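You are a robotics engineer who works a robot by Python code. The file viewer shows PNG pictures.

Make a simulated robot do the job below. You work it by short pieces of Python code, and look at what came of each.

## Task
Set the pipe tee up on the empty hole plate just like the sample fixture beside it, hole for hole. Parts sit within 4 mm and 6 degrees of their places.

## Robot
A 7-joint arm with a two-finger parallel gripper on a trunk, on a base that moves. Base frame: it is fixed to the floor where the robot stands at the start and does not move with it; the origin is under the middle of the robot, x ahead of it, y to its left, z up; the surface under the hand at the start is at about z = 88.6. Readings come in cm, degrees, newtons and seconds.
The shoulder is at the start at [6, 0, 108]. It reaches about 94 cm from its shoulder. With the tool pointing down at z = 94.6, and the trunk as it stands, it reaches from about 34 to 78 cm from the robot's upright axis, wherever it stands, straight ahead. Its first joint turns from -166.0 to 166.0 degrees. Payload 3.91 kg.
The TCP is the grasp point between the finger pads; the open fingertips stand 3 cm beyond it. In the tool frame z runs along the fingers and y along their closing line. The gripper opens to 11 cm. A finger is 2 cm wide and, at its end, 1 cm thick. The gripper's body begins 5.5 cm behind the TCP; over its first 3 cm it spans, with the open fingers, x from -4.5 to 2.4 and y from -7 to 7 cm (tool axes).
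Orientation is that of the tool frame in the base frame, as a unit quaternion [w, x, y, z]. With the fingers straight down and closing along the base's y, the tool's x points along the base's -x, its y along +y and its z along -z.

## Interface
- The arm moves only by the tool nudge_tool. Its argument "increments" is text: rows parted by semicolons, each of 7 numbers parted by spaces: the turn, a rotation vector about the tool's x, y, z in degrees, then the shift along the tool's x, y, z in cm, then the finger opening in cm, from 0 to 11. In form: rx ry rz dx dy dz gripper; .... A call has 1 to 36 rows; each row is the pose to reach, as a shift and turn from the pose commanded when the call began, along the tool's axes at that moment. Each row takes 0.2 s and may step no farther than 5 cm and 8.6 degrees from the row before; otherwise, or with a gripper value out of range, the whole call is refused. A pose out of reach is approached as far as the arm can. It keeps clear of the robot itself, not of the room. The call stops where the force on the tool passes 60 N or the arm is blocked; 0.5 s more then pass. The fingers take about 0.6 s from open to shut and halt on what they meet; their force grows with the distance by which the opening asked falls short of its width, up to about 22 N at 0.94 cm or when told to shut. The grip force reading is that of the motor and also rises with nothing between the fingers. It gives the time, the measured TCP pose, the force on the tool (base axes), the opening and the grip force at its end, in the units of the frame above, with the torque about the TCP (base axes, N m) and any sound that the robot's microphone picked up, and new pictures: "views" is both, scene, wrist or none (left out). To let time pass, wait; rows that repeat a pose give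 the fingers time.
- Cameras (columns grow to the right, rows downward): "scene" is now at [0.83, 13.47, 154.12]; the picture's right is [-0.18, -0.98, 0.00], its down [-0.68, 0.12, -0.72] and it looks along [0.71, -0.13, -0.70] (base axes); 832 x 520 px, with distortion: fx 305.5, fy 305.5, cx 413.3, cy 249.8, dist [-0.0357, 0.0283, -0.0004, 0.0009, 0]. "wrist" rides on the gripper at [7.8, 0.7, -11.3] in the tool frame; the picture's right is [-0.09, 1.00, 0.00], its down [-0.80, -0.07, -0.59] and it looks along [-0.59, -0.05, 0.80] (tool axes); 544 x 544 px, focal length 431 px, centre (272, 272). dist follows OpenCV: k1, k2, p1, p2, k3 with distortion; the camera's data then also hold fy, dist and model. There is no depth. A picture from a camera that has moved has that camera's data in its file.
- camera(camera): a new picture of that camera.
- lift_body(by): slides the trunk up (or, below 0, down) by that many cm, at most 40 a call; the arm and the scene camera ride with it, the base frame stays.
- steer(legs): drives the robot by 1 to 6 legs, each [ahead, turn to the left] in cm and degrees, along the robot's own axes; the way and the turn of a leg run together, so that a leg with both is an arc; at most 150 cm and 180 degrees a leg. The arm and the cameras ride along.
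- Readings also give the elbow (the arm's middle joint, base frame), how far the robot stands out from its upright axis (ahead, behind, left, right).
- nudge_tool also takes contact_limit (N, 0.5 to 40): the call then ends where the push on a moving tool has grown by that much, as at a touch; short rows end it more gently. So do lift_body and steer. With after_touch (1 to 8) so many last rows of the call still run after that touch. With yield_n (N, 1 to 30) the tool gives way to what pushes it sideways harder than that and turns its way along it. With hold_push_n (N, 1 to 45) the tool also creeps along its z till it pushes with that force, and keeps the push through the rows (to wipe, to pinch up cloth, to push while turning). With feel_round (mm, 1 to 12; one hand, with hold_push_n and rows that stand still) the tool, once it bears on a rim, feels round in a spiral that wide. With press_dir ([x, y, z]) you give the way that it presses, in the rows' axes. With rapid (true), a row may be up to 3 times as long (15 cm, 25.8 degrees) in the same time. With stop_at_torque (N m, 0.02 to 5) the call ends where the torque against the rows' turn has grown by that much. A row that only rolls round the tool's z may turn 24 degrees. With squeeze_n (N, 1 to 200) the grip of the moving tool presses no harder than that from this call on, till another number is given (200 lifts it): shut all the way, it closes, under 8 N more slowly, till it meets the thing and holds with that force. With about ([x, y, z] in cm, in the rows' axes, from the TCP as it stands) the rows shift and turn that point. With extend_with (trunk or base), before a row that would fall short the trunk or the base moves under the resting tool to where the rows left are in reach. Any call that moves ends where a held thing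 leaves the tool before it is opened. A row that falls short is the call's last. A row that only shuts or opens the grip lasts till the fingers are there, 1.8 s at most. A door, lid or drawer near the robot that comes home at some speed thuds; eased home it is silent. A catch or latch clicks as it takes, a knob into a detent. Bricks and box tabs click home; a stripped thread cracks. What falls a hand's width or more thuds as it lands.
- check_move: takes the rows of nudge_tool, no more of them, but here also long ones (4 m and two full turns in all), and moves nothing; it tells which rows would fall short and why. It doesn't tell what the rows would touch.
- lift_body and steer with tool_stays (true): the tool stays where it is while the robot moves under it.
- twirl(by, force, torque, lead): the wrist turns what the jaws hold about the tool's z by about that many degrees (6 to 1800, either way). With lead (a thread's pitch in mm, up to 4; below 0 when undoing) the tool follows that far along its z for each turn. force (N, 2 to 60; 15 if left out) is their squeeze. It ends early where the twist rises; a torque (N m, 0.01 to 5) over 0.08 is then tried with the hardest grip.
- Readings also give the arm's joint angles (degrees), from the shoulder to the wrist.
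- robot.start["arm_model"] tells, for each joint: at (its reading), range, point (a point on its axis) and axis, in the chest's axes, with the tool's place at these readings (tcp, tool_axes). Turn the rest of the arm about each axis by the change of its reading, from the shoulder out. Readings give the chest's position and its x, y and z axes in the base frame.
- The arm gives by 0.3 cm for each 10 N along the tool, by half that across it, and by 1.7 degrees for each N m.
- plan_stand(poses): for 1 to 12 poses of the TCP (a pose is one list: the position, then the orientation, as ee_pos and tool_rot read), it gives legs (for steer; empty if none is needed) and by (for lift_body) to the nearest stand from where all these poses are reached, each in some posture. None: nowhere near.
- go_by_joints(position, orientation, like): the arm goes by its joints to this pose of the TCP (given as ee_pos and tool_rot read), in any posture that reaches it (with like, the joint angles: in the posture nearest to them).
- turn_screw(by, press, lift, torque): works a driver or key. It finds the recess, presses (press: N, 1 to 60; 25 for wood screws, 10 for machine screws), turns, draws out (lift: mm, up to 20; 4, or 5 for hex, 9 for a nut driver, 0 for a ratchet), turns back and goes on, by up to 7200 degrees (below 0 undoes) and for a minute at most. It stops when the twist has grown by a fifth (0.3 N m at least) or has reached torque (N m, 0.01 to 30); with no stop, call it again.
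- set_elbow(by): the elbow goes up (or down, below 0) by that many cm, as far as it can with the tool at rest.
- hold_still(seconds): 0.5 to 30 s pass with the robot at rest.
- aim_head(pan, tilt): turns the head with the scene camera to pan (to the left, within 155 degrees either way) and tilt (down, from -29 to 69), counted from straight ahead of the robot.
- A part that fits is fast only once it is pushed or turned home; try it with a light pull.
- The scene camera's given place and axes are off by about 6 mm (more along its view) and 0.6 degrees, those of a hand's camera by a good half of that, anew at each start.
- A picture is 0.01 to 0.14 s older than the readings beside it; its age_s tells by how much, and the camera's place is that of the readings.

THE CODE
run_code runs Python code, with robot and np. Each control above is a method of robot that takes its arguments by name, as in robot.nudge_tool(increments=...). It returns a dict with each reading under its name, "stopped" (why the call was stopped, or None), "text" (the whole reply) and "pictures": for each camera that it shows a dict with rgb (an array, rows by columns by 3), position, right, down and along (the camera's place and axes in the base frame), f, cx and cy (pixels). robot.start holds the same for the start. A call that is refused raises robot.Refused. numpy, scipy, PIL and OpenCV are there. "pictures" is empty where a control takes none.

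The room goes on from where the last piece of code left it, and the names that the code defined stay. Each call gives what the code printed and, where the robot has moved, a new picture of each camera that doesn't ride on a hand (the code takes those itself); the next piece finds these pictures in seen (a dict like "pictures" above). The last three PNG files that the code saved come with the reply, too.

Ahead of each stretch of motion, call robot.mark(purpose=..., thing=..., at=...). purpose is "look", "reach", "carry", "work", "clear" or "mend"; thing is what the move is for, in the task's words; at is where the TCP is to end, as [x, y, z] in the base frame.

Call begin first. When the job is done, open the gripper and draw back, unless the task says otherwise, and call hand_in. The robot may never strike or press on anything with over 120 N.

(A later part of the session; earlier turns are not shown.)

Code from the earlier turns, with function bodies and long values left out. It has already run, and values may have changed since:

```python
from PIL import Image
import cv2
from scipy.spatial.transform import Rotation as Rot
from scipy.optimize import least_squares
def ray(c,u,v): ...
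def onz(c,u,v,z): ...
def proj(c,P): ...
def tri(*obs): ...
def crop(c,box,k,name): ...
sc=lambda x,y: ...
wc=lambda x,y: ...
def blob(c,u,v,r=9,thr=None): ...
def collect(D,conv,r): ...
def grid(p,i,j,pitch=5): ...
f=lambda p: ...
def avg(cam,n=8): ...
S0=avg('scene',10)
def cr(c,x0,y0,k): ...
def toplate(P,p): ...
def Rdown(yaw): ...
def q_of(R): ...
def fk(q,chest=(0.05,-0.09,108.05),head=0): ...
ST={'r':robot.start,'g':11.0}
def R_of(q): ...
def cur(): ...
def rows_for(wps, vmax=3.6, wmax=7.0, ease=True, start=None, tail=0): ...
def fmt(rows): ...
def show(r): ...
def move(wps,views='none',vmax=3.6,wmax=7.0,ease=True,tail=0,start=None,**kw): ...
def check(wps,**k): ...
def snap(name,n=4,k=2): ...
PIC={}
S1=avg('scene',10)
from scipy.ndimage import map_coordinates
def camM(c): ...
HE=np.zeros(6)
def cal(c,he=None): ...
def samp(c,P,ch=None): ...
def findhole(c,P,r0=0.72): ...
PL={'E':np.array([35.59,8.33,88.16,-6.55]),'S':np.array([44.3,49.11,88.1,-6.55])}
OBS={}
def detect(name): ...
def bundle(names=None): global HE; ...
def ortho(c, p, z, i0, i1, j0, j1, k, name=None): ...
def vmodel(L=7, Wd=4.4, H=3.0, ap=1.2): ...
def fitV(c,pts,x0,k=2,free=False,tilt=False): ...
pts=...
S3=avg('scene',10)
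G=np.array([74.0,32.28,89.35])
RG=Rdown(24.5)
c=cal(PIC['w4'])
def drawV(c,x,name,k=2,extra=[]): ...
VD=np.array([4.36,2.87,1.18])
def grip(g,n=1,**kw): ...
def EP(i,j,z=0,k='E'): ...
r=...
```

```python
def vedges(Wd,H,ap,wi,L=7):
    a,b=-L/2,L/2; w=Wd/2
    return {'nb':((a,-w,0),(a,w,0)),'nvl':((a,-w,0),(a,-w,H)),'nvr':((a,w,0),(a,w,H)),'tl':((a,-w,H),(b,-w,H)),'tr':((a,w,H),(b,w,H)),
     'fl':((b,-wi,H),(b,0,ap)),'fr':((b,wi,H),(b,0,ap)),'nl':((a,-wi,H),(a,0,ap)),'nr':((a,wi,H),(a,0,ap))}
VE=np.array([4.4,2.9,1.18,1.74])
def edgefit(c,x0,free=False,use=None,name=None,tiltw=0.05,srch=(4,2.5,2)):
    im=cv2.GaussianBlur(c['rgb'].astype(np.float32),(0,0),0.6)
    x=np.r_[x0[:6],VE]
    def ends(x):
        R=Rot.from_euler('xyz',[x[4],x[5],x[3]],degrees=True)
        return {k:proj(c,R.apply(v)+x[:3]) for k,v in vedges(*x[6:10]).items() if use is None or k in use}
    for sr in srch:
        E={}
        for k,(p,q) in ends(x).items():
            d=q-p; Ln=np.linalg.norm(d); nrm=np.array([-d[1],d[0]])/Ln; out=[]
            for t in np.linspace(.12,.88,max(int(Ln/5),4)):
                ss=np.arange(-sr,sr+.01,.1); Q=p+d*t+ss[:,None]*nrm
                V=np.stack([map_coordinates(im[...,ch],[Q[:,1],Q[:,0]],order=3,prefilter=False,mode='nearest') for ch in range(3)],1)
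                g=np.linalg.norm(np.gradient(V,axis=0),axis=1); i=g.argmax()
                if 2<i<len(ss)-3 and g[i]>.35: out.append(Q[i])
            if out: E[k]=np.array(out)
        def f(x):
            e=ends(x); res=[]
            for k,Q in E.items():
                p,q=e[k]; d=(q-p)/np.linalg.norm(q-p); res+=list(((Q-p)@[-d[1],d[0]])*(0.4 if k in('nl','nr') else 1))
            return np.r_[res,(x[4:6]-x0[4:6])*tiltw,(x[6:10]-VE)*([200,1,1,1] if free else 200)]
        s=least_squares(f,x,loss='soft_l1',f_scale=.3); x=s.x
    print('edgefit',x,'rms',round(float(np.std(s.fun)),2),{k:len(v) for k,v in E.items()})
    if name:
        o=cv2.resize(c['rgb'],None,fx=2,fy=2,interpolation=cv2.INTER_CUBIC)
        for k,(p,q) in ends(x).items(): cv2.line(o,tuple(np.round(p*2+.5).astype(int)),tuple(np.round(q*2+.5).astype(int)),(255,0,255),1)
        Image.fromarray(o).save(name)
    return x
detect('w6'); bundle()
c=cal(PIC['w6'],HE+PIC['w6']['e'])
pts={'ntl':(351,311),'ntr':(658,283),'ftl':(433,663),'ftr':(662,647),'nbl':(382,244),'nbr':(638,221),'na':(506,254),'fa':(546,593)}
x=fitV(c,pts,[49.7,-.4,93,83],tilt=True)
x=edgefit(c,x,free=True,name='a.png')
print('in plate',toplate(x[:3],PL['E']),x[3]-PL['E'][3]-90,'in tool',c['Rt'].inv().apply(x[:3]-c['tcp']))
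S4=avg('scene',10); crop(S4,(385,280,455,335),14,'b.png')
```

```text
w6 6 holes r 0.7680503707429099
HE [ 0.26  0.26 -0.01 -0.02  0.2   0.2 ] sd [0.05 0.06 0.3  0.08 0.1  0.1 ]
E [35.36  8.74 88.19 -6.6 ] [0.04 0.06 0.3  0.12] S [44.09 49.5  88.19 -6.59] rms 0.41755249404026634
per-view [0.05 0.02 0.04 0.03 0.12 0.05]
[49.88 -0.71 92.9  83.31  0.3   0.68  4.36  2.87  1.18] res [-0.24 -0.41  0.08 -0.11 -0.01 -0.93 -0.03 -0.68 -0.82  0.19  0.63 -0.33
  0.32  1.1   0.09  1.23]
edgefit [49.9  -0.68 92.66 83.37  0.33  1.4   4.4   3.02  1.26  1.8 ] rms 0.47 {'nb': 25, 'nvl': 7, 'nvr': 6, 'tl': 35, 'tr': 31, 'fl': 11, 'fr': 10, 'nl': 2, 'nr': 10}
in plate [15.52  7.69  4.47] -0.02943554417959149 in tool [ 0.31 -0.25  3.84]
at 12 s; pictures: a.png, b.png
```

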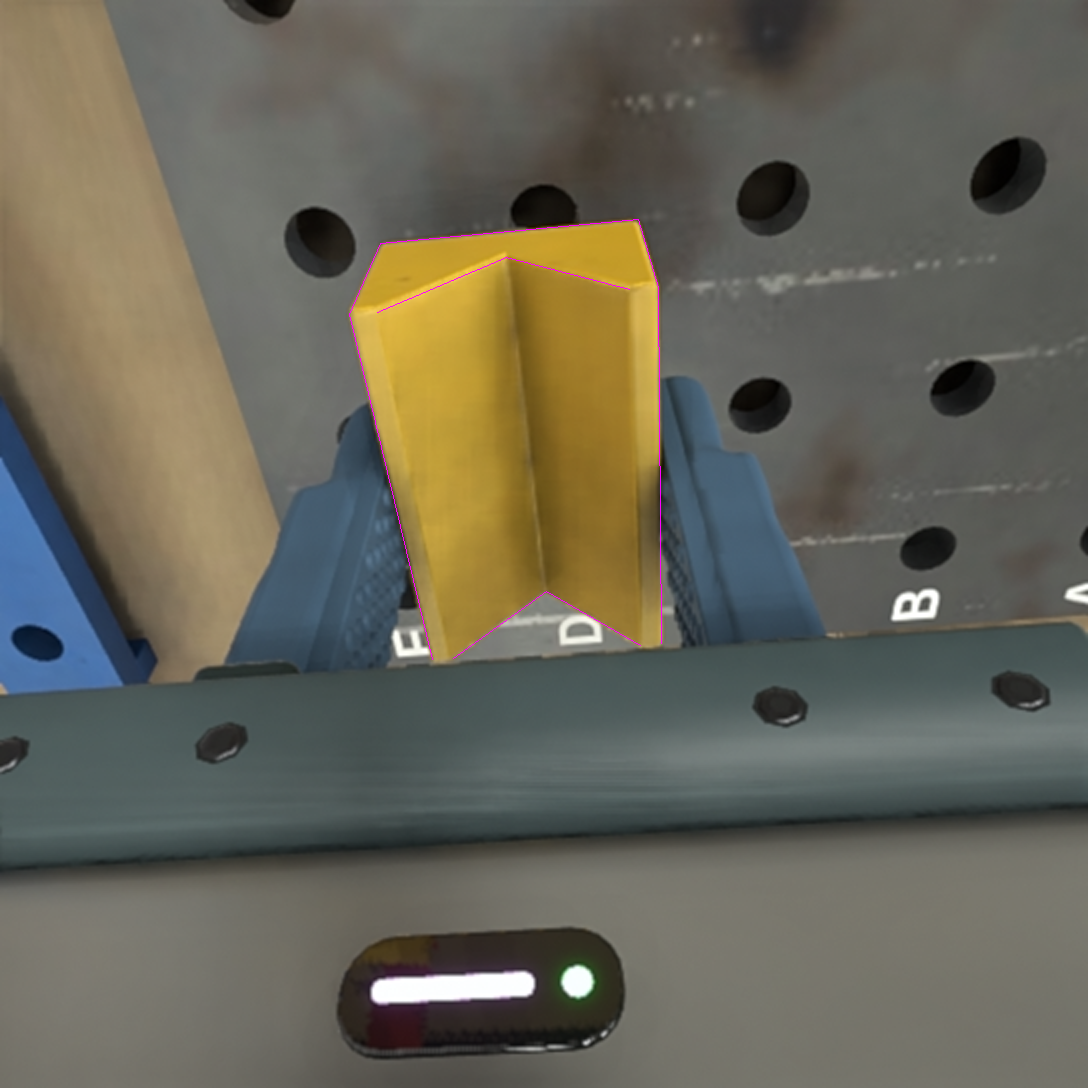

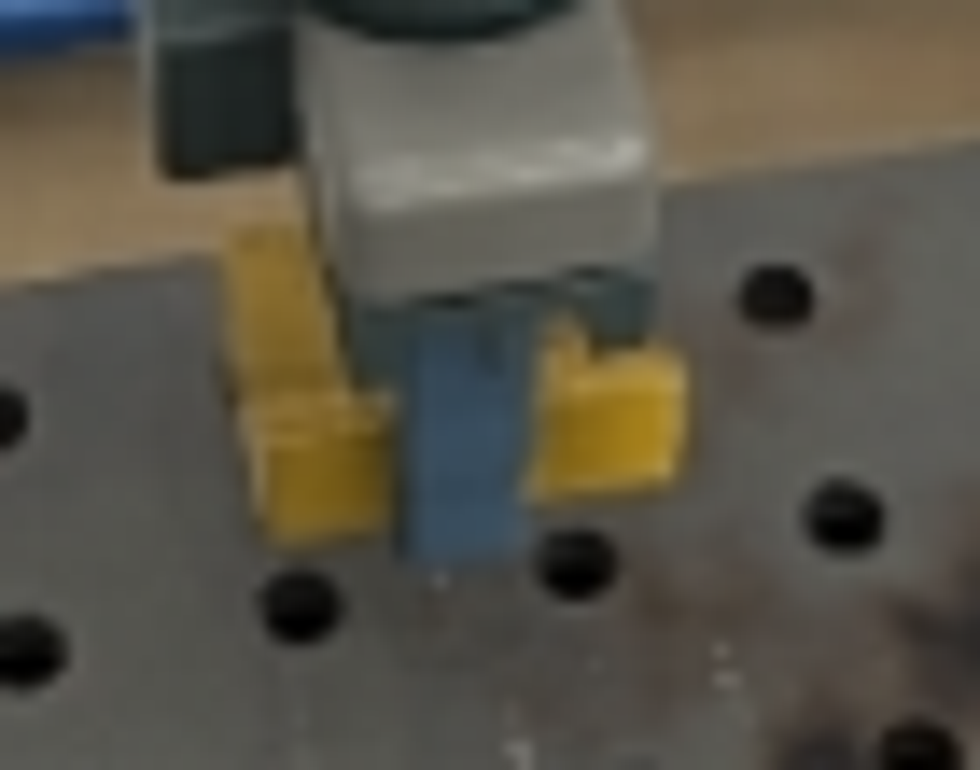

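```python
def pdir(di,dj,dz=0): return grid(np.r_[0,0,0,PL['E'][3]],[di],[dj],1)[0]+[0,0,dz]
def rel(ds,rz=0,g=None,**kw):
    P,R=cur(); g=ST['g'] if g is None else g
    R2=Rot.from_euler('z',rz,degrees=True)*R
    return move([(P+d,R2,g) for d in ds],**kw)
def localcam(name):
    # camera pose refined on the holes of this picture
    detect(name); o=[q for q in OBS[name] if q[0]=='E']; o=np.array([q[1:5] for q in o])
    def f(e): return np.r_[((proj(cal(PIC[name],HE+e),grid(PL['E'],o[:,0],o[:,1]))-o[:,2:])/.25).ravel(),e/np.array([.15,.15,.1,.15,.15,.15])]
    s=least_squares(f,np.zeros(6)); print('local',s.x,'rms',np.std(s.fun)); return cal(PIC[name],HE+s.x)
def inhand(c,x,c2):
    Rb=Rot.from_euler('xyz',[x[4],x[5],x[3]],degrees=True); D=c2['Rt']*c['Rt'].inv()
    e=(D*Rb).as_euler('xyz',degrees=True)
    return np.r_[D.apply(x[:3]-c['position'])+c2['position'],e[2],e[0],e[1]]
VE=np.array([4.4,3.0,1.24,1.78])
r=rel([pdir(-.52,-.2,-2.0)],vmax=1.0,contact_limit=6)
snap('w7'); c2=localcam('w7'); x2=edgefit(c2,inhand(c,x,c2),name='a.png')
print('in plate',toplate(x2[:3],PL['E']),x2[3]-PL['E'][3]-90,'in tool',c2['Rt'].inv().apply(x2[:3]-c2['tcp']))
```

```text
{'stopped': None, 'clock': 13.8, 'ee_pos': [49.44, -0.06, 94.33], 'force': [-0.1, 0.1, -2.9], 'moment': [0.05, 0.0, 0.03], 'grip_width': 4.39, 'finger_force': 21.7, 'joint angles': [22.6, 20.7, 34.9, 132.0, -21.9, 33.1, -60.5], 'chest position': [7.35, -0.34, 107.93]} rpy [ 0.15  0.17 83.35]
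w7 5 holes r 0.7749857785224887
local [-0.06 -0.13  0.06 -0.01 -0.04 -0.  ] rms 0.3096818359328202
edgefit [49.42 -0.38 90.66 83.39  0.64  1.84  4.4   3.    1.24  1.78] rms 0.49 {'nb': 24, 'nvl': 7, 'nvr': 7, 'tl': 35, 'tr': 32, 'fl': 10, 'fr': 8, 'nr': 12}
in plate [15.02  7.45  2.47] -0.008237140105237017 in tool [ 0.31 -0.04  3.67]
at 14 s; pictures: scene, w7.png, a.png
```

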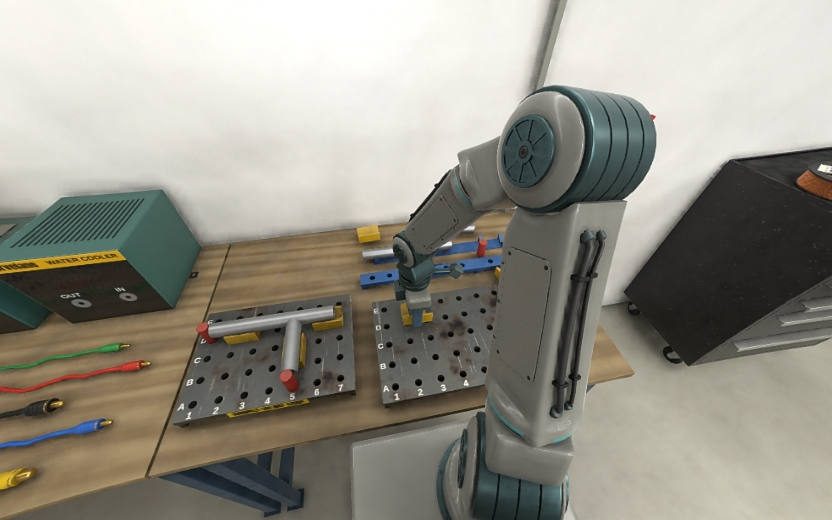

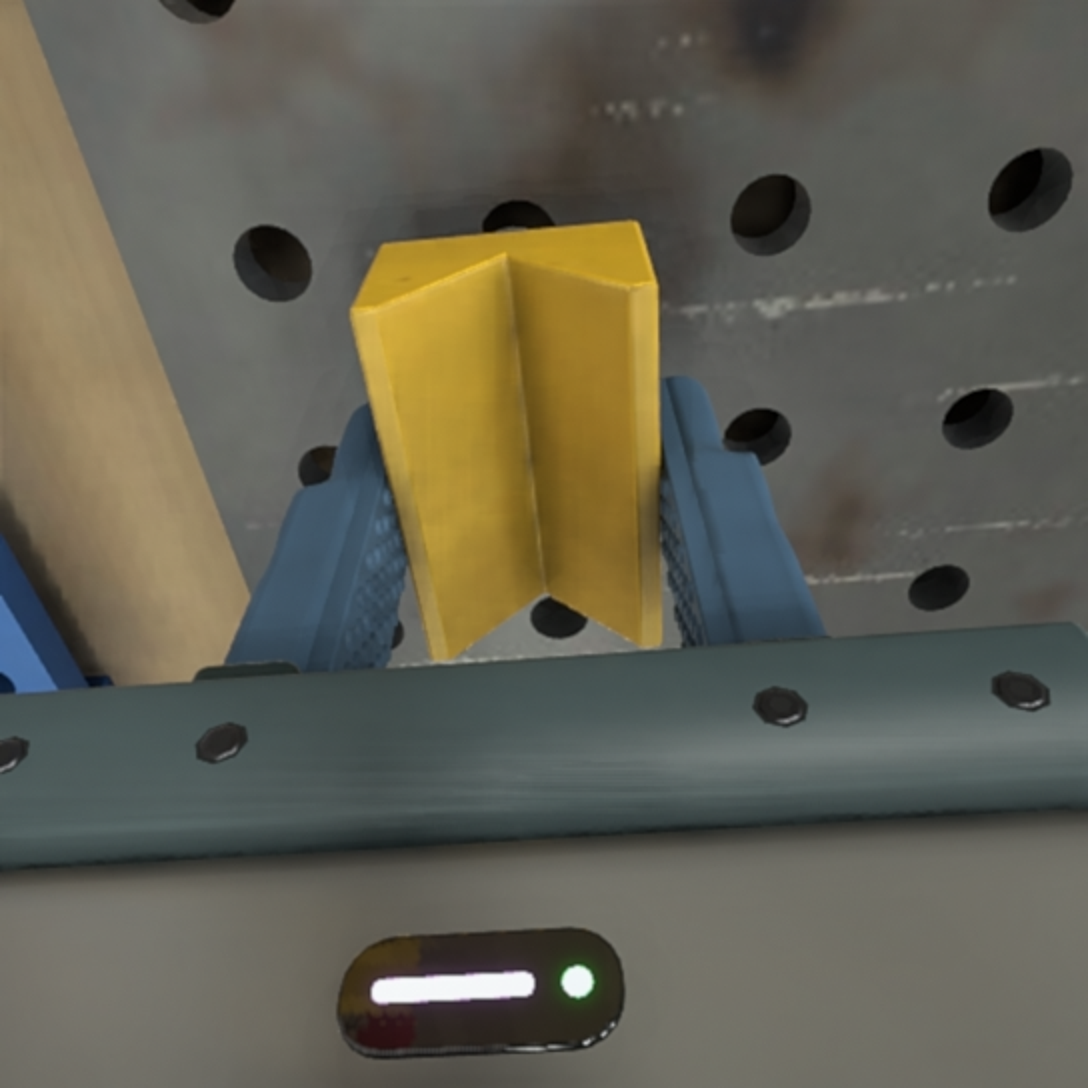

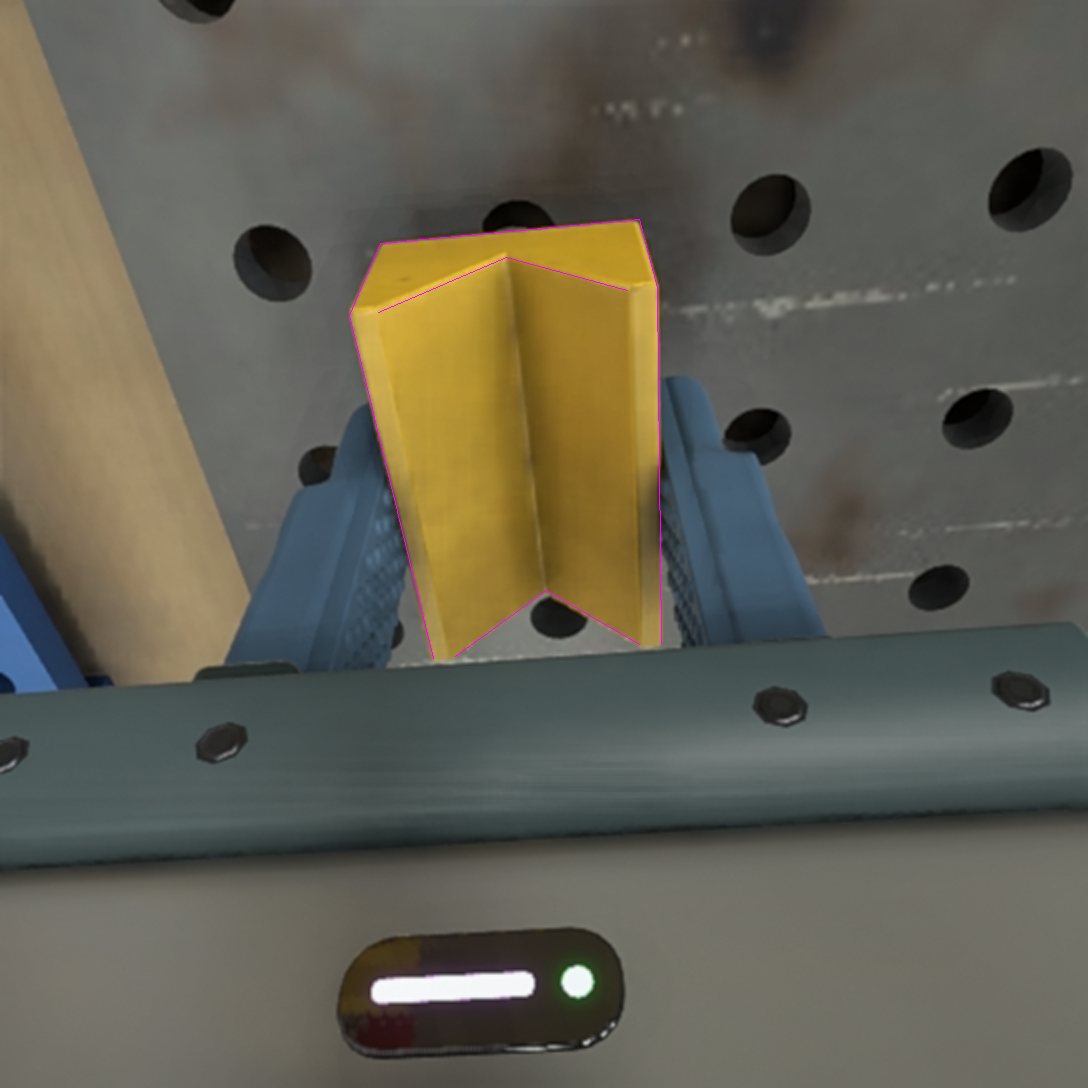

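```python
robot.mark(purpose='carry',thing='V-block into holes D2-D3',at=[49.4,-0.1,91.8])
r=rel([pdir(0,.03,-2.9)],vmax=0.4,ease=False,contact_limit=7)
print(r['text'])
c=c2;x=x2
snap('w8'); c2=localcam('w8'); x2=edgefit(c2,inhand(c,x,c2),name='a.png')
print('in plate',toplate(x2[:3],PL['E']),x2[3]-PL['E'][3]-90,'in tool',c2['Rt'].inv().apply(x2[:3]-c2['tcp']))
```

```text
{'stopped': "stopped in row 8: the force on the tool changed by as much as was asked; the commanded pose now lies on the row's line, as far along as the tool got", 'clock': 16.1, 'ee_pos': [49.35, -0.17, 91.76], 'force': [-0.1, -0.5, -2.2], 'moment': [0.02, -0.03, -0.01], 'grip_width': 4.39, 'finger_force': 21.5, 'joint angles': [19.3, 24.2, 31.3, 132.7, -26.2, 29.1, -56.7], 'chest position': [7.35, -0.35, 107.93]} rpy [ 0.24  0.09 83.35]
clock: 16.1
ee_pos: [49.35, -0.17, 91.76]
tool_rot: [-0.002, -0.665, 0.747, 0.001]
force: [-0.1, -0.5, -2.2]
moment: [0.02, -0.03, -0.01]
grip_width: 4.39
finger_force: 21.5
joint angles: [19.3, 24.2, 31.3, 132.7, -26.2, 29.1, -56.7]
elbow: [31.04, -7.43, 141.5]
joints allow a turn about the tool's z of: [320.0, -150.0]
trunk travel left (down, up): [-52.4, 8.6]
robot x, y, heading: [7.43, -0.42, -6.6]
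stands out: [47.7, 25.8, 25.8, 25.8]
chest position: [7.35, -0.35, 107.93]
chest axes: [[0.9933, -0.1152, -0.0001], [0.1152, 0.9933, -0.0001], [0.0001, 0.0001, 1.0]]
head pan, tilt: [-10.3, 44.1]
stopped in row 8: the force on the tool changed by as much as was asked; the commanded pose now lies on the row's line, as far along as the tool got
w8 3 holes r 0.7765864136563216
local [ 0.07 -0.09  0.02  0.02  0.02 -0.  ] rms 0.31639189981836774
edgefit [49.42 -0.41 88.06 83.39  0.57  1.7   4.4   3.    1.24  1.78] rms 0.44 {'nb': 25, 'nvl': 7, 'nvr': 7, 'tl': 35, 'tr': 33, 'fl': 11, 'fr': 10, 'nr': 12}
in plate [15.01  7.47 -0.13] -0.00791962699381088 in tool [ 0.22 -0.11  3.7 ]
at 16 s; pictures: scene, w8.png, a.png
```

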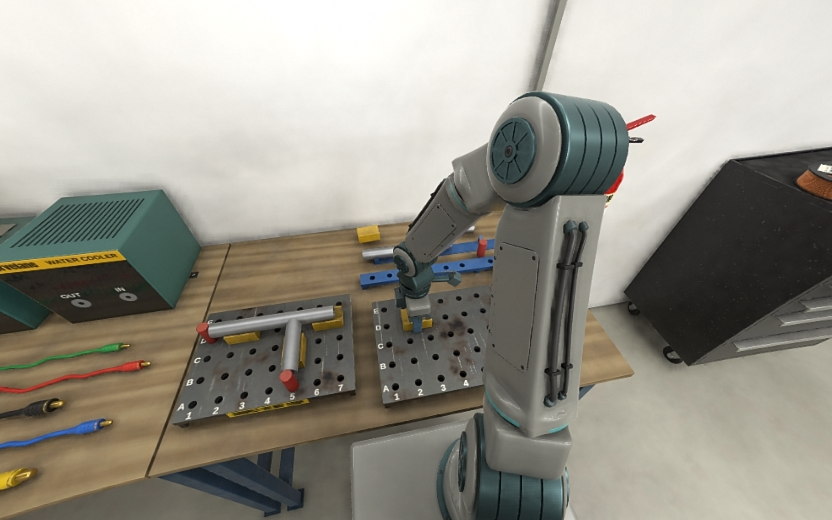

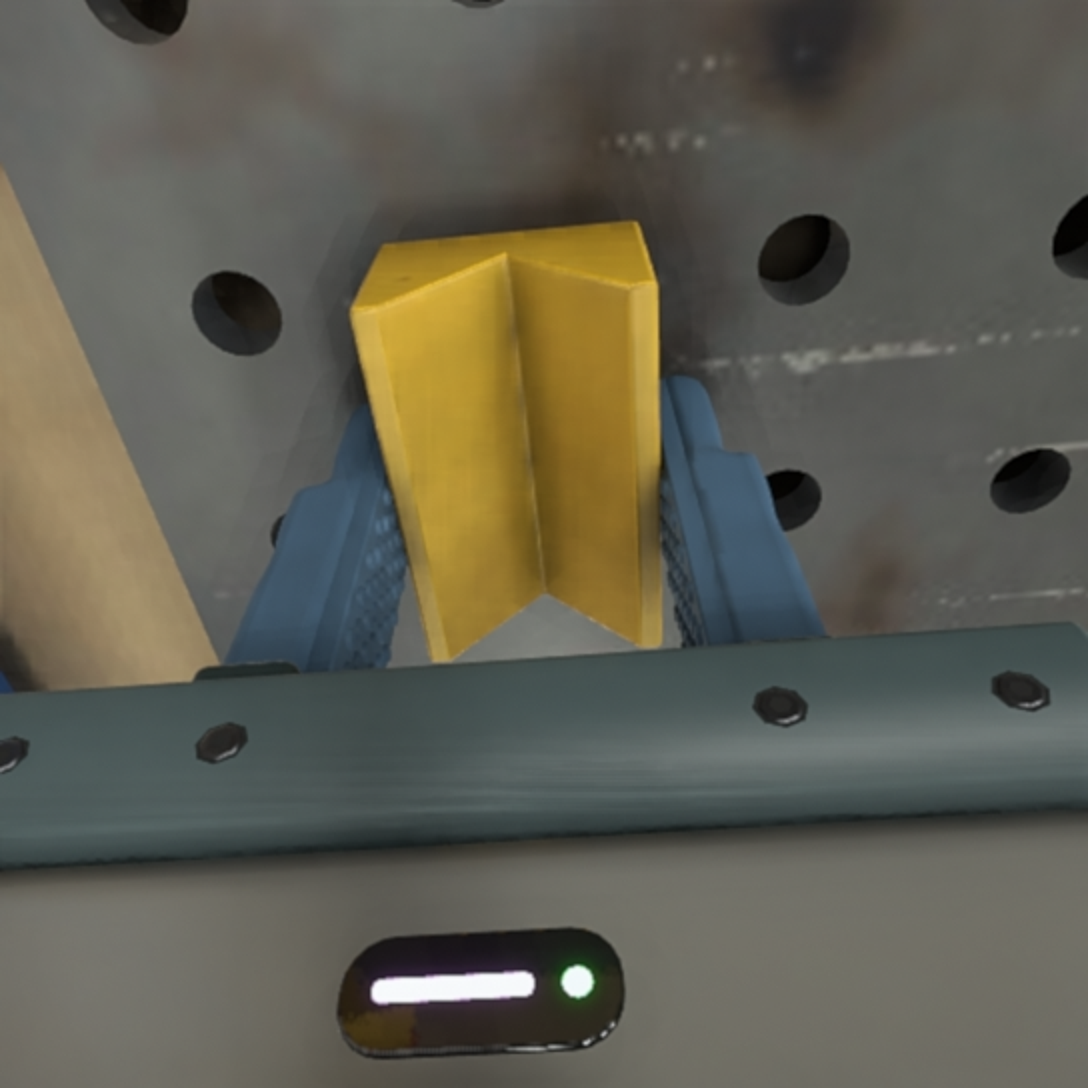

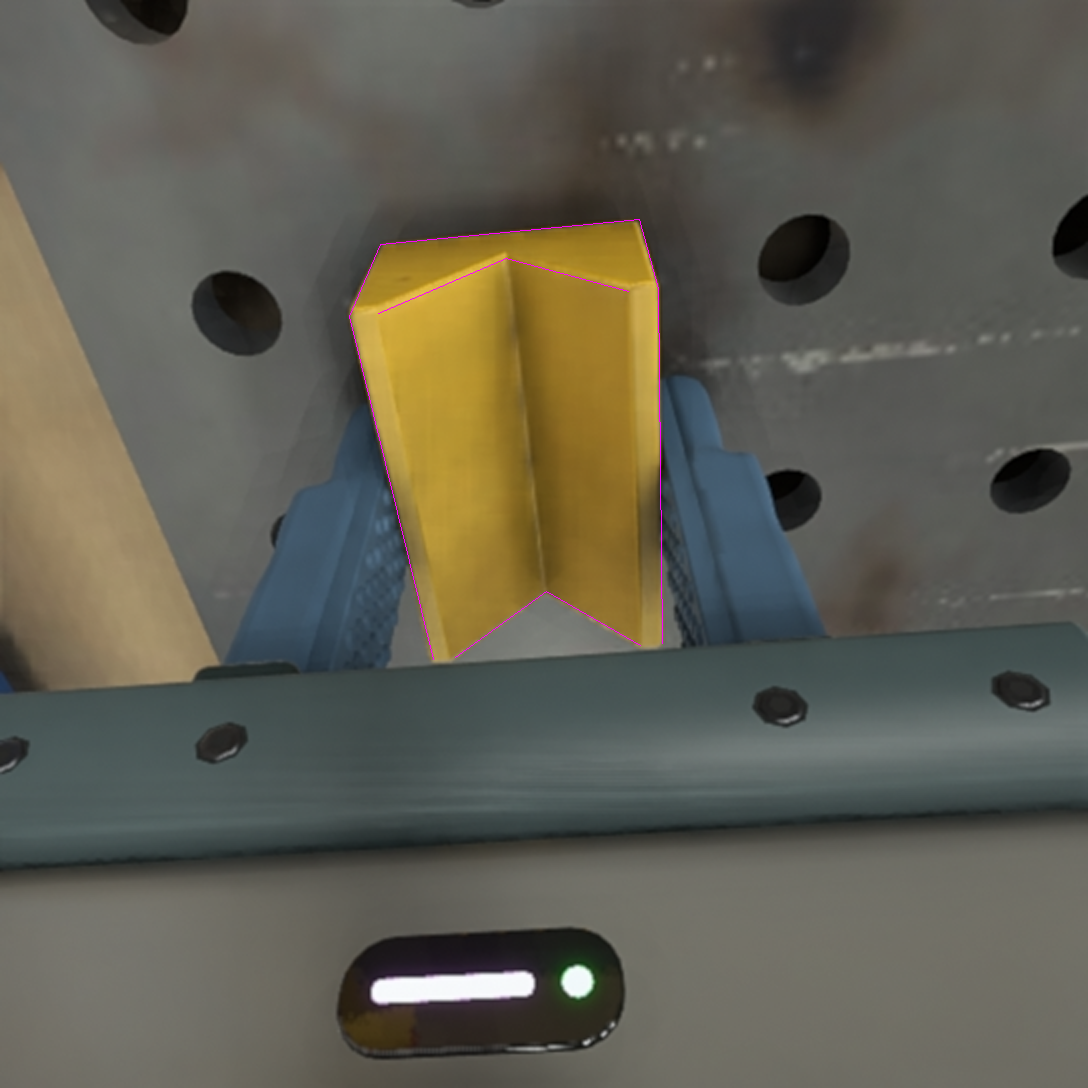

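```python
detect('w7');detect('w8');bundle()
S5=avg('scene',10)
def scal(c,name=''):
    o=[]
    for k in PL:
        for i in range(5):
            for j in range(7):
                P=grid(PL[k],[i],[j])[0]; u=proj(c,P+[0.55,0.5,0])[0]
                g=c['rgb'].astype(float).mean(2); u0,v0=int(round(u[0])),int(round(u[1]))
                p=g[v0-3:v0+4,u0-3:u0+4]; iy,ix=np.unravel_index(p.argmin(),p.shape)
                if p.min()>35: continue
                b=blob(c,u0-3+ix,v0-3+iy,5)
                if 10<b[2]<45: o.append(np.r_[P,b[:2]])
    o=np.array(o)
    def mk(e):
        d=dict(c); d['position']=np.array(c['position'])+e[:3]; d['right'],d['down'],d['along']=(Rot.from_matrix(camM(c))*Rot.from_rotvec(np.radians(e[3:]))).as_matrix().T; return d
    s=least_squares(lambda e:np.r_[((proj(mk(e),o[:,:3])-o[:,3:])/.15).ravel(),e/.6],np.zeros(6),loss='cauchy')
    print(name,len(o),s.x,np.median(abs(s.fun))); return mk(s.x)
S5c=scal(S5,'S5'); S3c=scal(S3,'S3'); S0c=scal(S0,'S0')
crop(S5,(345,215,395,255),20,'a.png')
cb=cr(S3c,420,215,10)
for n,p,zs in [('pin1 top',(632,270),[90.5,91]),('pin2 top',(1155,497),[90.5,91]),('short L',(187,143),[85.9]),('short R',(545,135),[85.9]),('long R',(320,290),[88,89])]: print(n,[onz(*cb(*p),z) for z in zs])
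Q=[onz(*cb(*p),88.7) for p in [(762,525),(900,695),(885,485),(1030,650)]];print(Q,np.mean(Q,0),np.degrees(np.arctan2(*(Q[0]-Q[1]+Q[2]-Q[3])[1::-1])))
```

```text
w7 5 holes r 0.7749857785224887
w8 3 holes r 0.7765864136563216
HE [ 0.31  0.22 -0.02 -0.03  0.2   0.21] sd [0.05 0.05 0.3  0.07 0.09 0.1 ]
E [35.32  8.7  88.22 -6.61] [0.04 0.06 0.3  0.12] S [44.06 49.46 88.22 -6.6 ] rms 0.5149849570037452
per-view [0.06 0.06 0.05 0.03 0.13 0.05]
S5 48 [-0.46  0.01  0.27 -0.14  0.38  0.16] 0.4205624717807647
S3 45 [-0.47 -0.02  0.26 -0.13  0.36  0.17] 0.46811457467280587
S0 56 [-0.5  -0.02  0.21 -0.08  0.41  0.18] 0.3454311485821412
pin1 top [array([ 69.04, -28.39,  90.5 ]), array([ 68.57, -28.06,  91.  ])]
pin2 top [array([ 55.87, -38.45,  90.5 ]), array([ 55.5 , -38.05,  91.  ])]
short L [array([ 83.76, -19.56,  85.9 ])]
short R [array([ 80.5, -31.6,  85.9])]
long R [array([ 73.46, -20.06,  88.  ]), array([ 72.5 , -19.56,  89.  ])]
[array([ 59.64, -28.21,  88.7 ]), array([ 52.76, -28.8 ,  88.7 ]), array([ 60.  , -32.48,  88.7 ]), array([ 53.11, -33.15,  88.7 ])] [ 56.38 -30.66  88.7 ] 5.235864592070824
at 16 s; pictures: a.png
```

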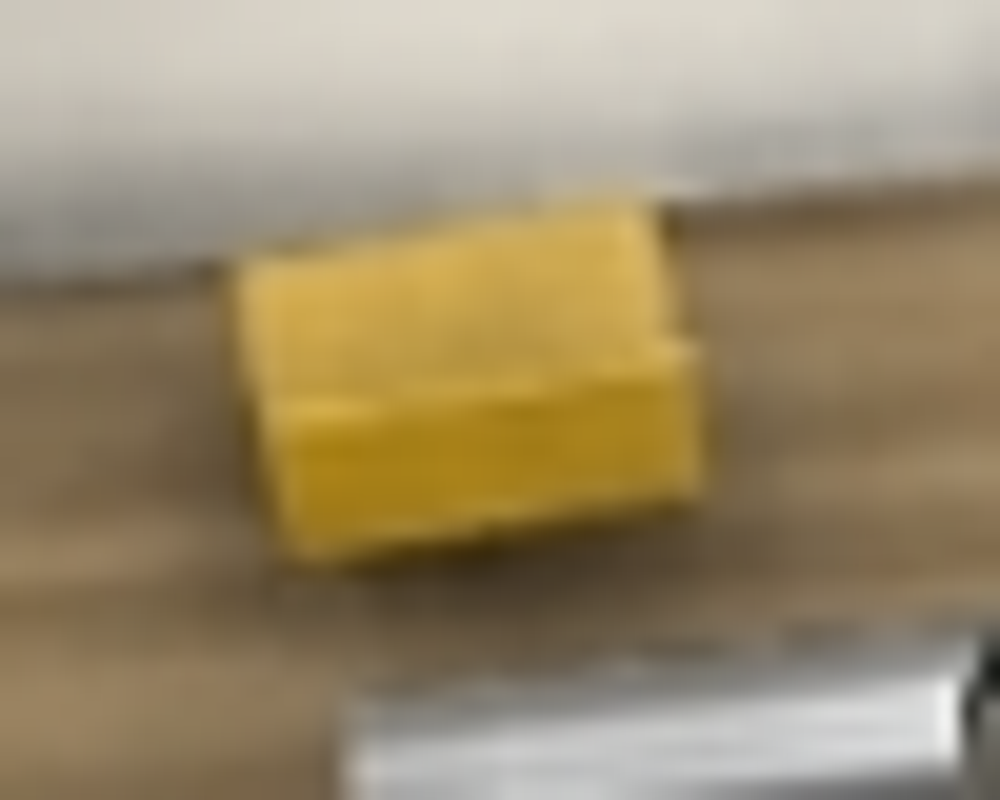

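```python
ca=cr(S5c,345,215,20)
Q=[onz(*ca(*p),88.7) for p in [(232,258),(650,190),(262,425),(700,360)]];print(Q,np.mean(Q,0),np.degrees(np.arctan2(*(Q[0]-Q[1]+Q[2]-Q[3])[1::-1])))
print([onz(*ca(*p),85.7) for p in [(290,568),(700,495)]])
print('table back',[onz(*ca(*p),84.2) for p in [(0,290),(1000,175)]])
S1c=scal(S1); print('wall',onz(S1c,612,315,0),onz(S1c,650,311,0),onz(S3c,585,308,0),onz(S3c,625,302,0))
V2=np.mean(Q,0); 
for z in (98,94,89.3):
    print(z,np.linalg.norm(np.r_[V2[:2],z+20.5]-[13.3,-1.05,107.95]))
P,R=cur()
check([(P+[0,0,6],R,6.5),(np.r_[V2[:2]+[-1.5,0],97],Rdown(88),6.5),(np.r_[V2[:2],93],Rdown(88),6.5),(np.r_[V2[:2],89.3],Rdown(88),6.5)])
```

```text
[array([89.39,  7.67, 88.7 ]), array([89.07,  0.62, 88.7 ]), array([85.09,  7.91, 88.7 ]), array([84.55,  0.79, 88.7 ])] [87.02  4.25 88.7 ] 86.53296997736099
[array([84.89,  7.86, 85.7 ]), array([84.64,  0.99, 85.7 ])]
table back [array([95.23, 11.39, 84.2 ]), array([93.08, -6.35, 84.2 ])]
 34 [-0.57 -0.21  0.05 -0.    0.26  0.21] 0.394882564092048
wall [  79.36 -122.79    0.  ] [  77.62 -147.28    0.  ] [  80.88 -119.68    0.  ] [  77.11 -146.65    0.  ]
98 74.6633444481687
94 74.2038745901175
89.3 73.9373721752801
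would fall short: row 15, 16, 17 (row 15: the arm is stretched; short by 1.9 cm and 0.0 degrees; no clear posture reaches the last pose from here; it does with the base 10.0 cm ahead and 0.0 to the left; it does with the tool turned by [-1.0, -30.0, 0.0] degrees about the base axes; with extend_with the robot looks for a place from which the rows are in reach)
at 16 s; pictures: scene
```

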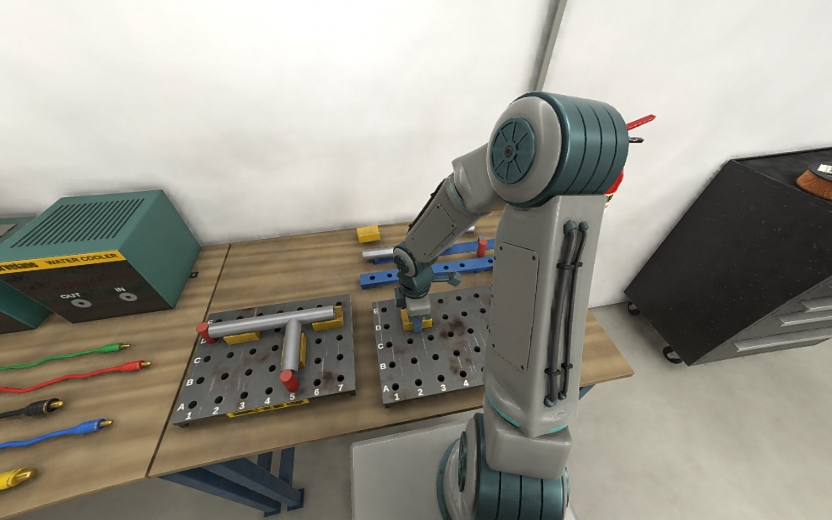

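```python
def Rtilt(yaw,t): return Rot.from_euler('z',yaw,degrees=True)*Rot.from_euler('y',-t,degrees=True)*Rdown(0)
P,R=cur()
robot.mark(purpose='clear',thing='V-block in D2-D3',at=list(P+[0,0,4.5]))
r=grip(6.2)
RG=Rtilt(-3.5,12); G=np.array([86.5,4.28,89.15]); pre=G-RG.apply([0,0,7.5])
wp=[(P+[0.3,0,4.5],R,6.5),([60,1,100],Rtilt(55,3),8),([76,3.5,100.5],Rtilt(10,10),9.6),(pre,RG,9.6)]
check(wp)
robot.mark(purpose='reach',thing='V-block by the wall',at=list(pre))
r=move(wp)
snap('w9')
```

```text
{'stopped': None, 'clock': 16.7, 'ee_pos': [49.37, -0.15, 91.76], 'force': [0.3, 0.0, -0.3], 'moment': [0.0, 0.03, -0.04], 'grip_width': 6.18, 'finger_force': 0.0, 'joint angles': [19.3, 24.3, 31.3, 132.7, -26.2, 29.1, -56.7], 'chest position': [7.35, -0.35, 107.94]} rpy [ 0.24  0.09 83.35]
every row is in reach
{'stopped': None, 'clock': 20.6, 'ee_pos': [84.96, 4.42, 96.62], 'force': [0.0, 0.1, 0.5], 'moment': [0.03, -0.01, -0.02], 'grip_width': 9.61, 'finger_force': 0.0, 'joint angles': [-7.0, 56.1, 9.9, 55.9, -12.1, 56.8, 14.1], 'chest position': [7.34, -0.34, 107.93]} rpy [ -0.11 -12.06  -3.33]
at 21 s; pictures: scene, w9.png
```

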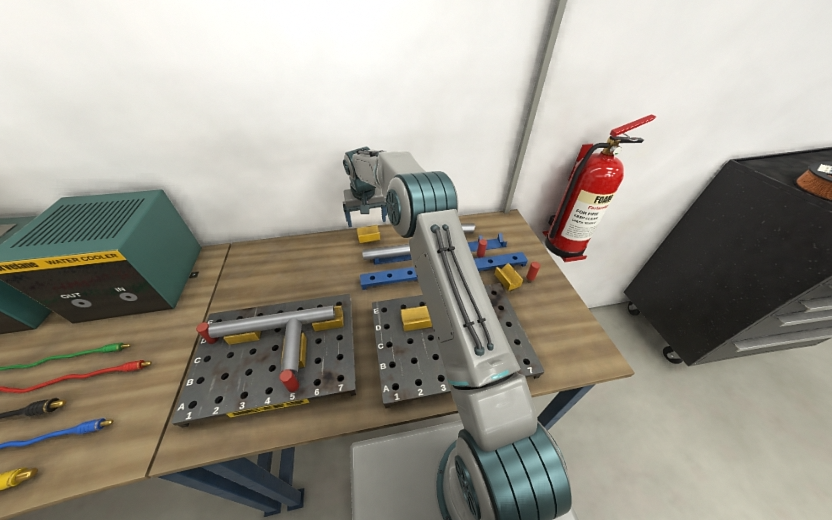

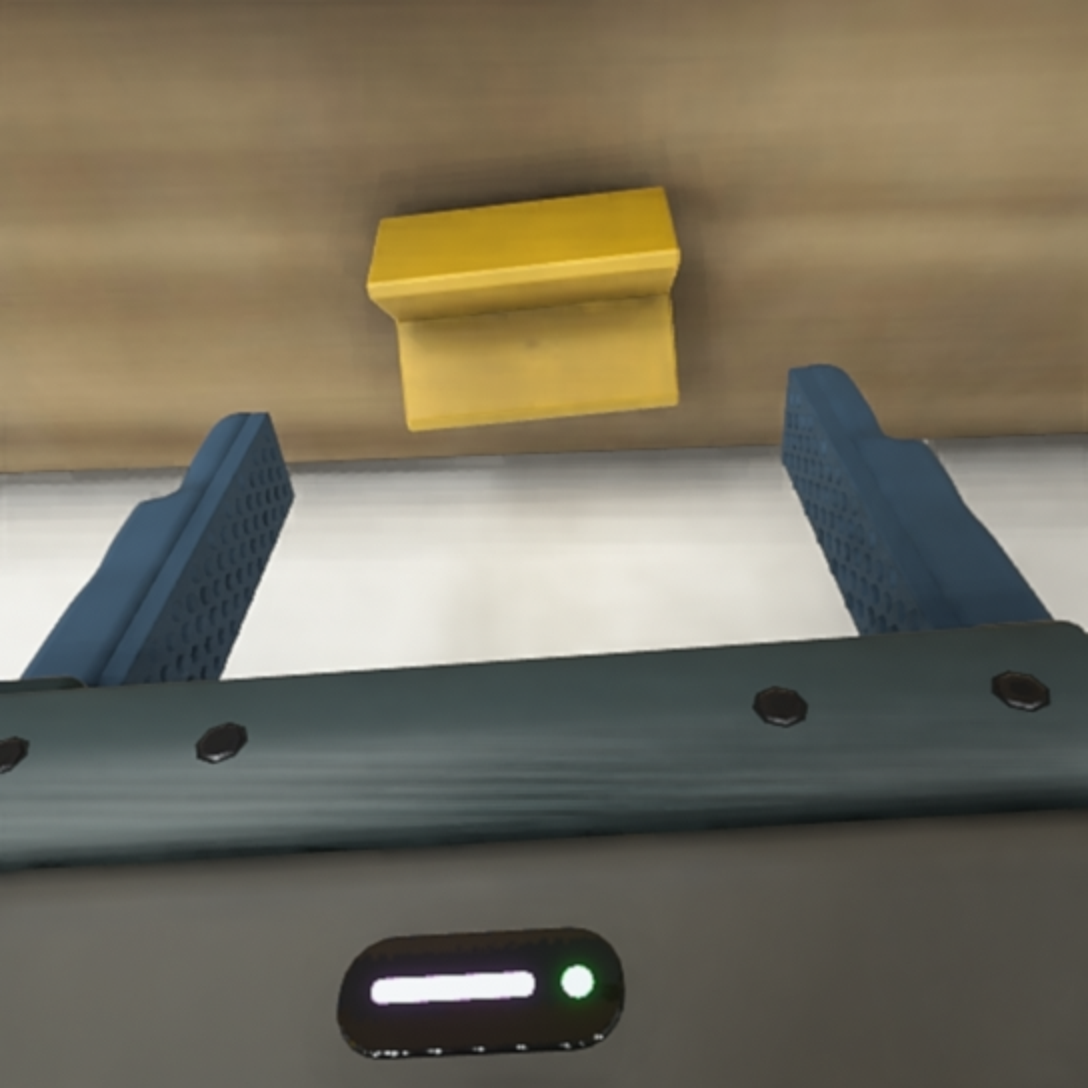

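```python
c=cal(PIC['w9'])
VD=np.array([4.38,2.95,1.2])
pts={'nbr':(381,219),'fbr':(663,186),'ntr':(367,284),'ftr':(681,248),'ntl':(409,432),'ftl':(679,404),'na':(398,320),'fa':(669,293)}
x=fitV(c,pts,[87,4.3,85.7,86.5]); xt=fitV(c,pts,[87,4.3,85.7,86.5],tilt=True)
Q=[onz(*cr(c,0,0,2)(*pts[n]),88.7) for n in('ntr','ftr','ntl','ftl')];print(Q,np.mean(Q,0))
print([onz(*cr(c,0,0,2)(*p),84.2) for p in((300,463),(780,445))])
```

```text
[86.96  4.28 85.65 87.86 -0.    0.    4.38  2.95  1.2 ] res [-0.22 -0.33  0.65 -0.23 -0.07 -0.13 -0.7   0.59  0.8  -0.58 -0.43  0.24
 -0.49  0.77  0.56 -0.38]
[86.98  4.26 85.64 87.57 -0.43  0.54  4.38  2.95  1.2 ] res [-0.33 -0.17  0.42 -0.02  0.3  -0.44 -0.35  0.18  0.69 -0.33 -0.46  0.18
 -0.65  0.97  0.38 -0.32]
[array([84.59,  0.89, 88.7 ]), array([84.82,  7.88, 88.7 ]), array([88.96,  0.68, 88.7 ]), array([89.18,  7.7 , 88.7 ])] [86.89  4.29 88.7 ]
[array([93.45, -4.72, 84.2 ]), array([95.33, 11.5 , 84.2 ])]
at 21 s; pictures: none, as the robot has not moved
```

```python
RG=Rtilt(-2.2,12); G=np.array([86.45,4.38,89.1])
robot.mark(purpose='reach',thing='V-block by the wall',at=list(G))
r=move([(G-RG.apply([0,0,3.5]),RG,9.0),(G,RG,8.6)],vmax=2.0)
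if not r['stopped']: r=grip(0)
snap('w10')
```

```text
{'stopped': None, 'clock': 22.2, 'ee_pos': [86.5, 4.29, 89.05], 'force': [0.0, -0.1, -0.8], 'moment': [-0.02, -0.03, -0.02], 'grip_width': 8.67, 'finger_force': 0.0, 'joint angles': [-7.2, 64.6, 9.6, 51.6, -12.3, 52.7, 12.6], 'chest position': [7.36, -0.35, 107.93]} rpy [  0.23 -11.83  -2.21]
{'stopped': None, 'clock': 23.2, 'ee_pos': [86.51, 4.28, 89.06], 'force': [-0.2, 0.1, 0.7], 'moment': [0.0, -0.01, 0.0], 'grip_width': 6.98, 'finger_force': 21.5, 'joint angles': [-7.2, 64.7, 9.6, 51.5, -12.3, 52.8, 12.5], 'chest position': [7.35, -0.35, 107.93]} rpy [  0.23 -11.83  -2.21]
at 23 s; pictures: scene, w10.png
```

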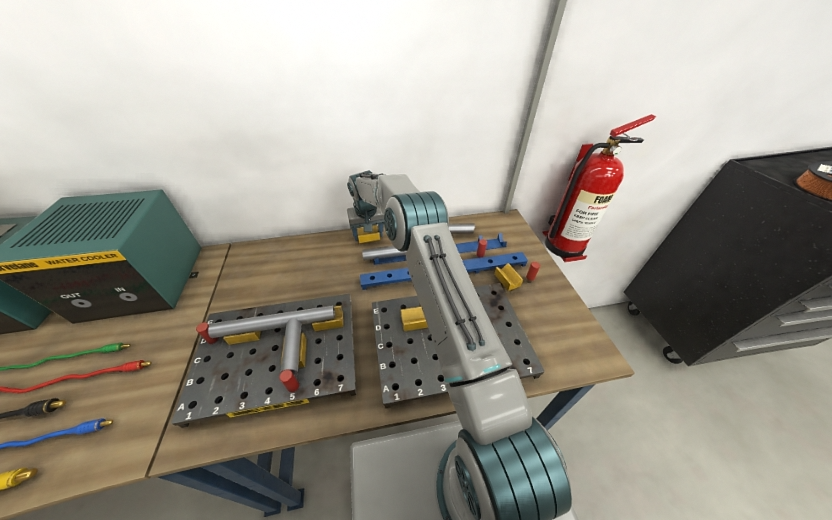

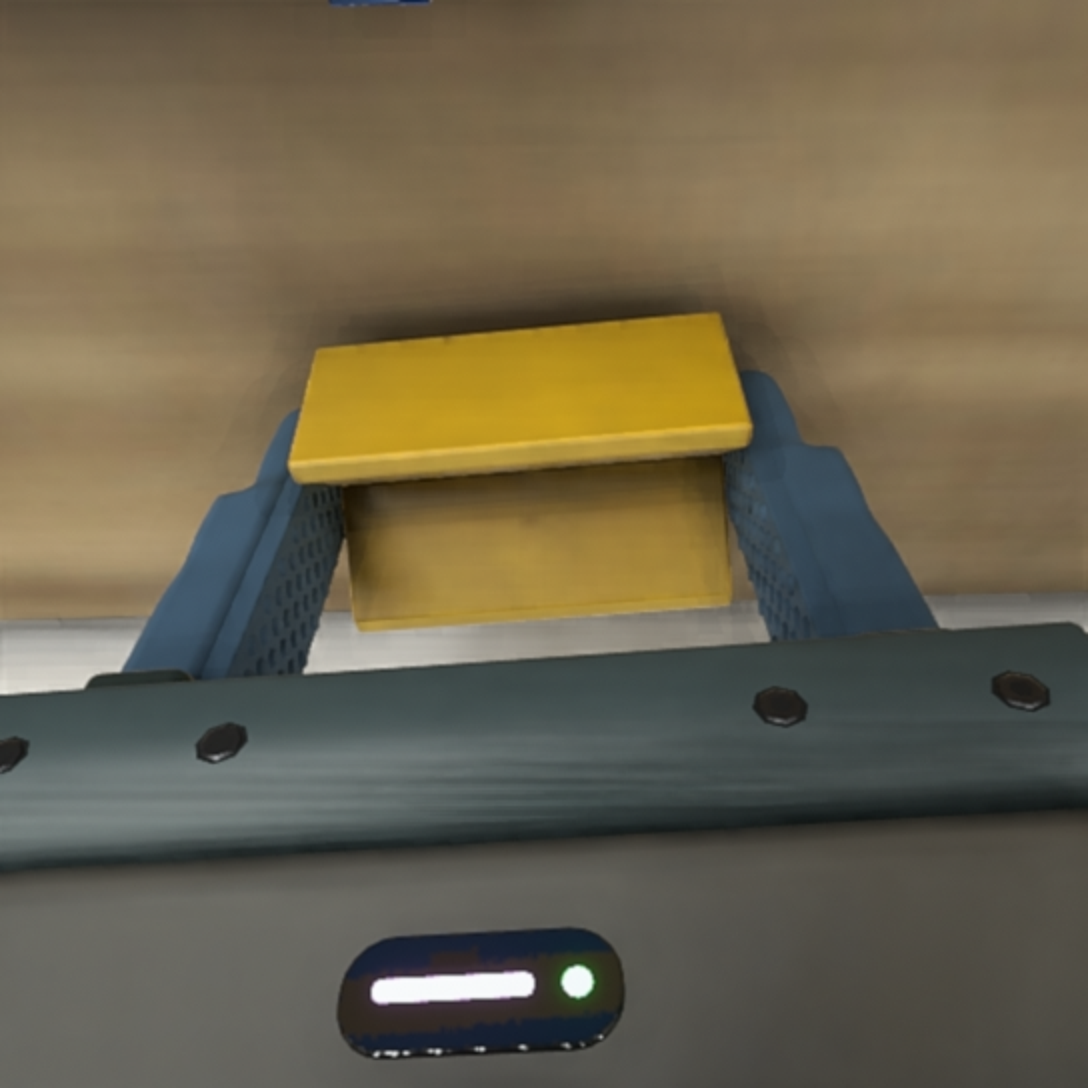

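```python
c=cal(PIC['w10'])
pts={'nbr':(316,348),'fbr':(720,312),'ntr':(289,463),'ftr':(753,425),'ntl':(358,632),'ftl':(732,604)}
x=fitV(c,pts,[87,4.3,85.7,87.5],tilt=True)
P,R=cur(); off=R.inv().apply(x[:3]-P); print(off)
RT=Rtilt(PL['E'][3],12); T=EP(15,27.5,3.0)-RT.apply(off); print(T)
wp=[(P+[-0.8,0,4.5],R,0),([79,1,99.5],Rtilt(-3,12),0),([55,-15.5,99],RT,0),(T,RT,0)]
check(wp)
robot.mark(purpose='carry',thing='V-block to holes D6-D7',at=list(T))
r=move(wp)
snap('w11')
```

```text
[86.89  4.14 85.8  87.61 -0.    0.3   4.38  2.95  1.2 ] res [ 0.3  -0.2   0.11 -0.21 -0.28  0.22  0.21 -0.25  0.47  0.23 -0.81  0.26]
[ 0.29 -0.14  3.26]
[ 46.68 -20.16  94.47]
every row is in reach
{'stopped': None, 'clock': 27.1, 'ee_pos': [46.44, -19.89, 94.27], 'force': [-0.3, 0.4, -2.4], 'moment': [0.0, 0.02, 0.01], 'grip_width': 6.98, 'finger_force': 21.9, 'joint angles': [40.2, 16.6, 15.9, 135.8, 2.1, 17.0, -27.1], 'chest position': [7.43, -0.36, 107.78]} rpy [ -0.18 -12.32  -6.9 ]
at 27 s; pictures: scene, w11.png
```

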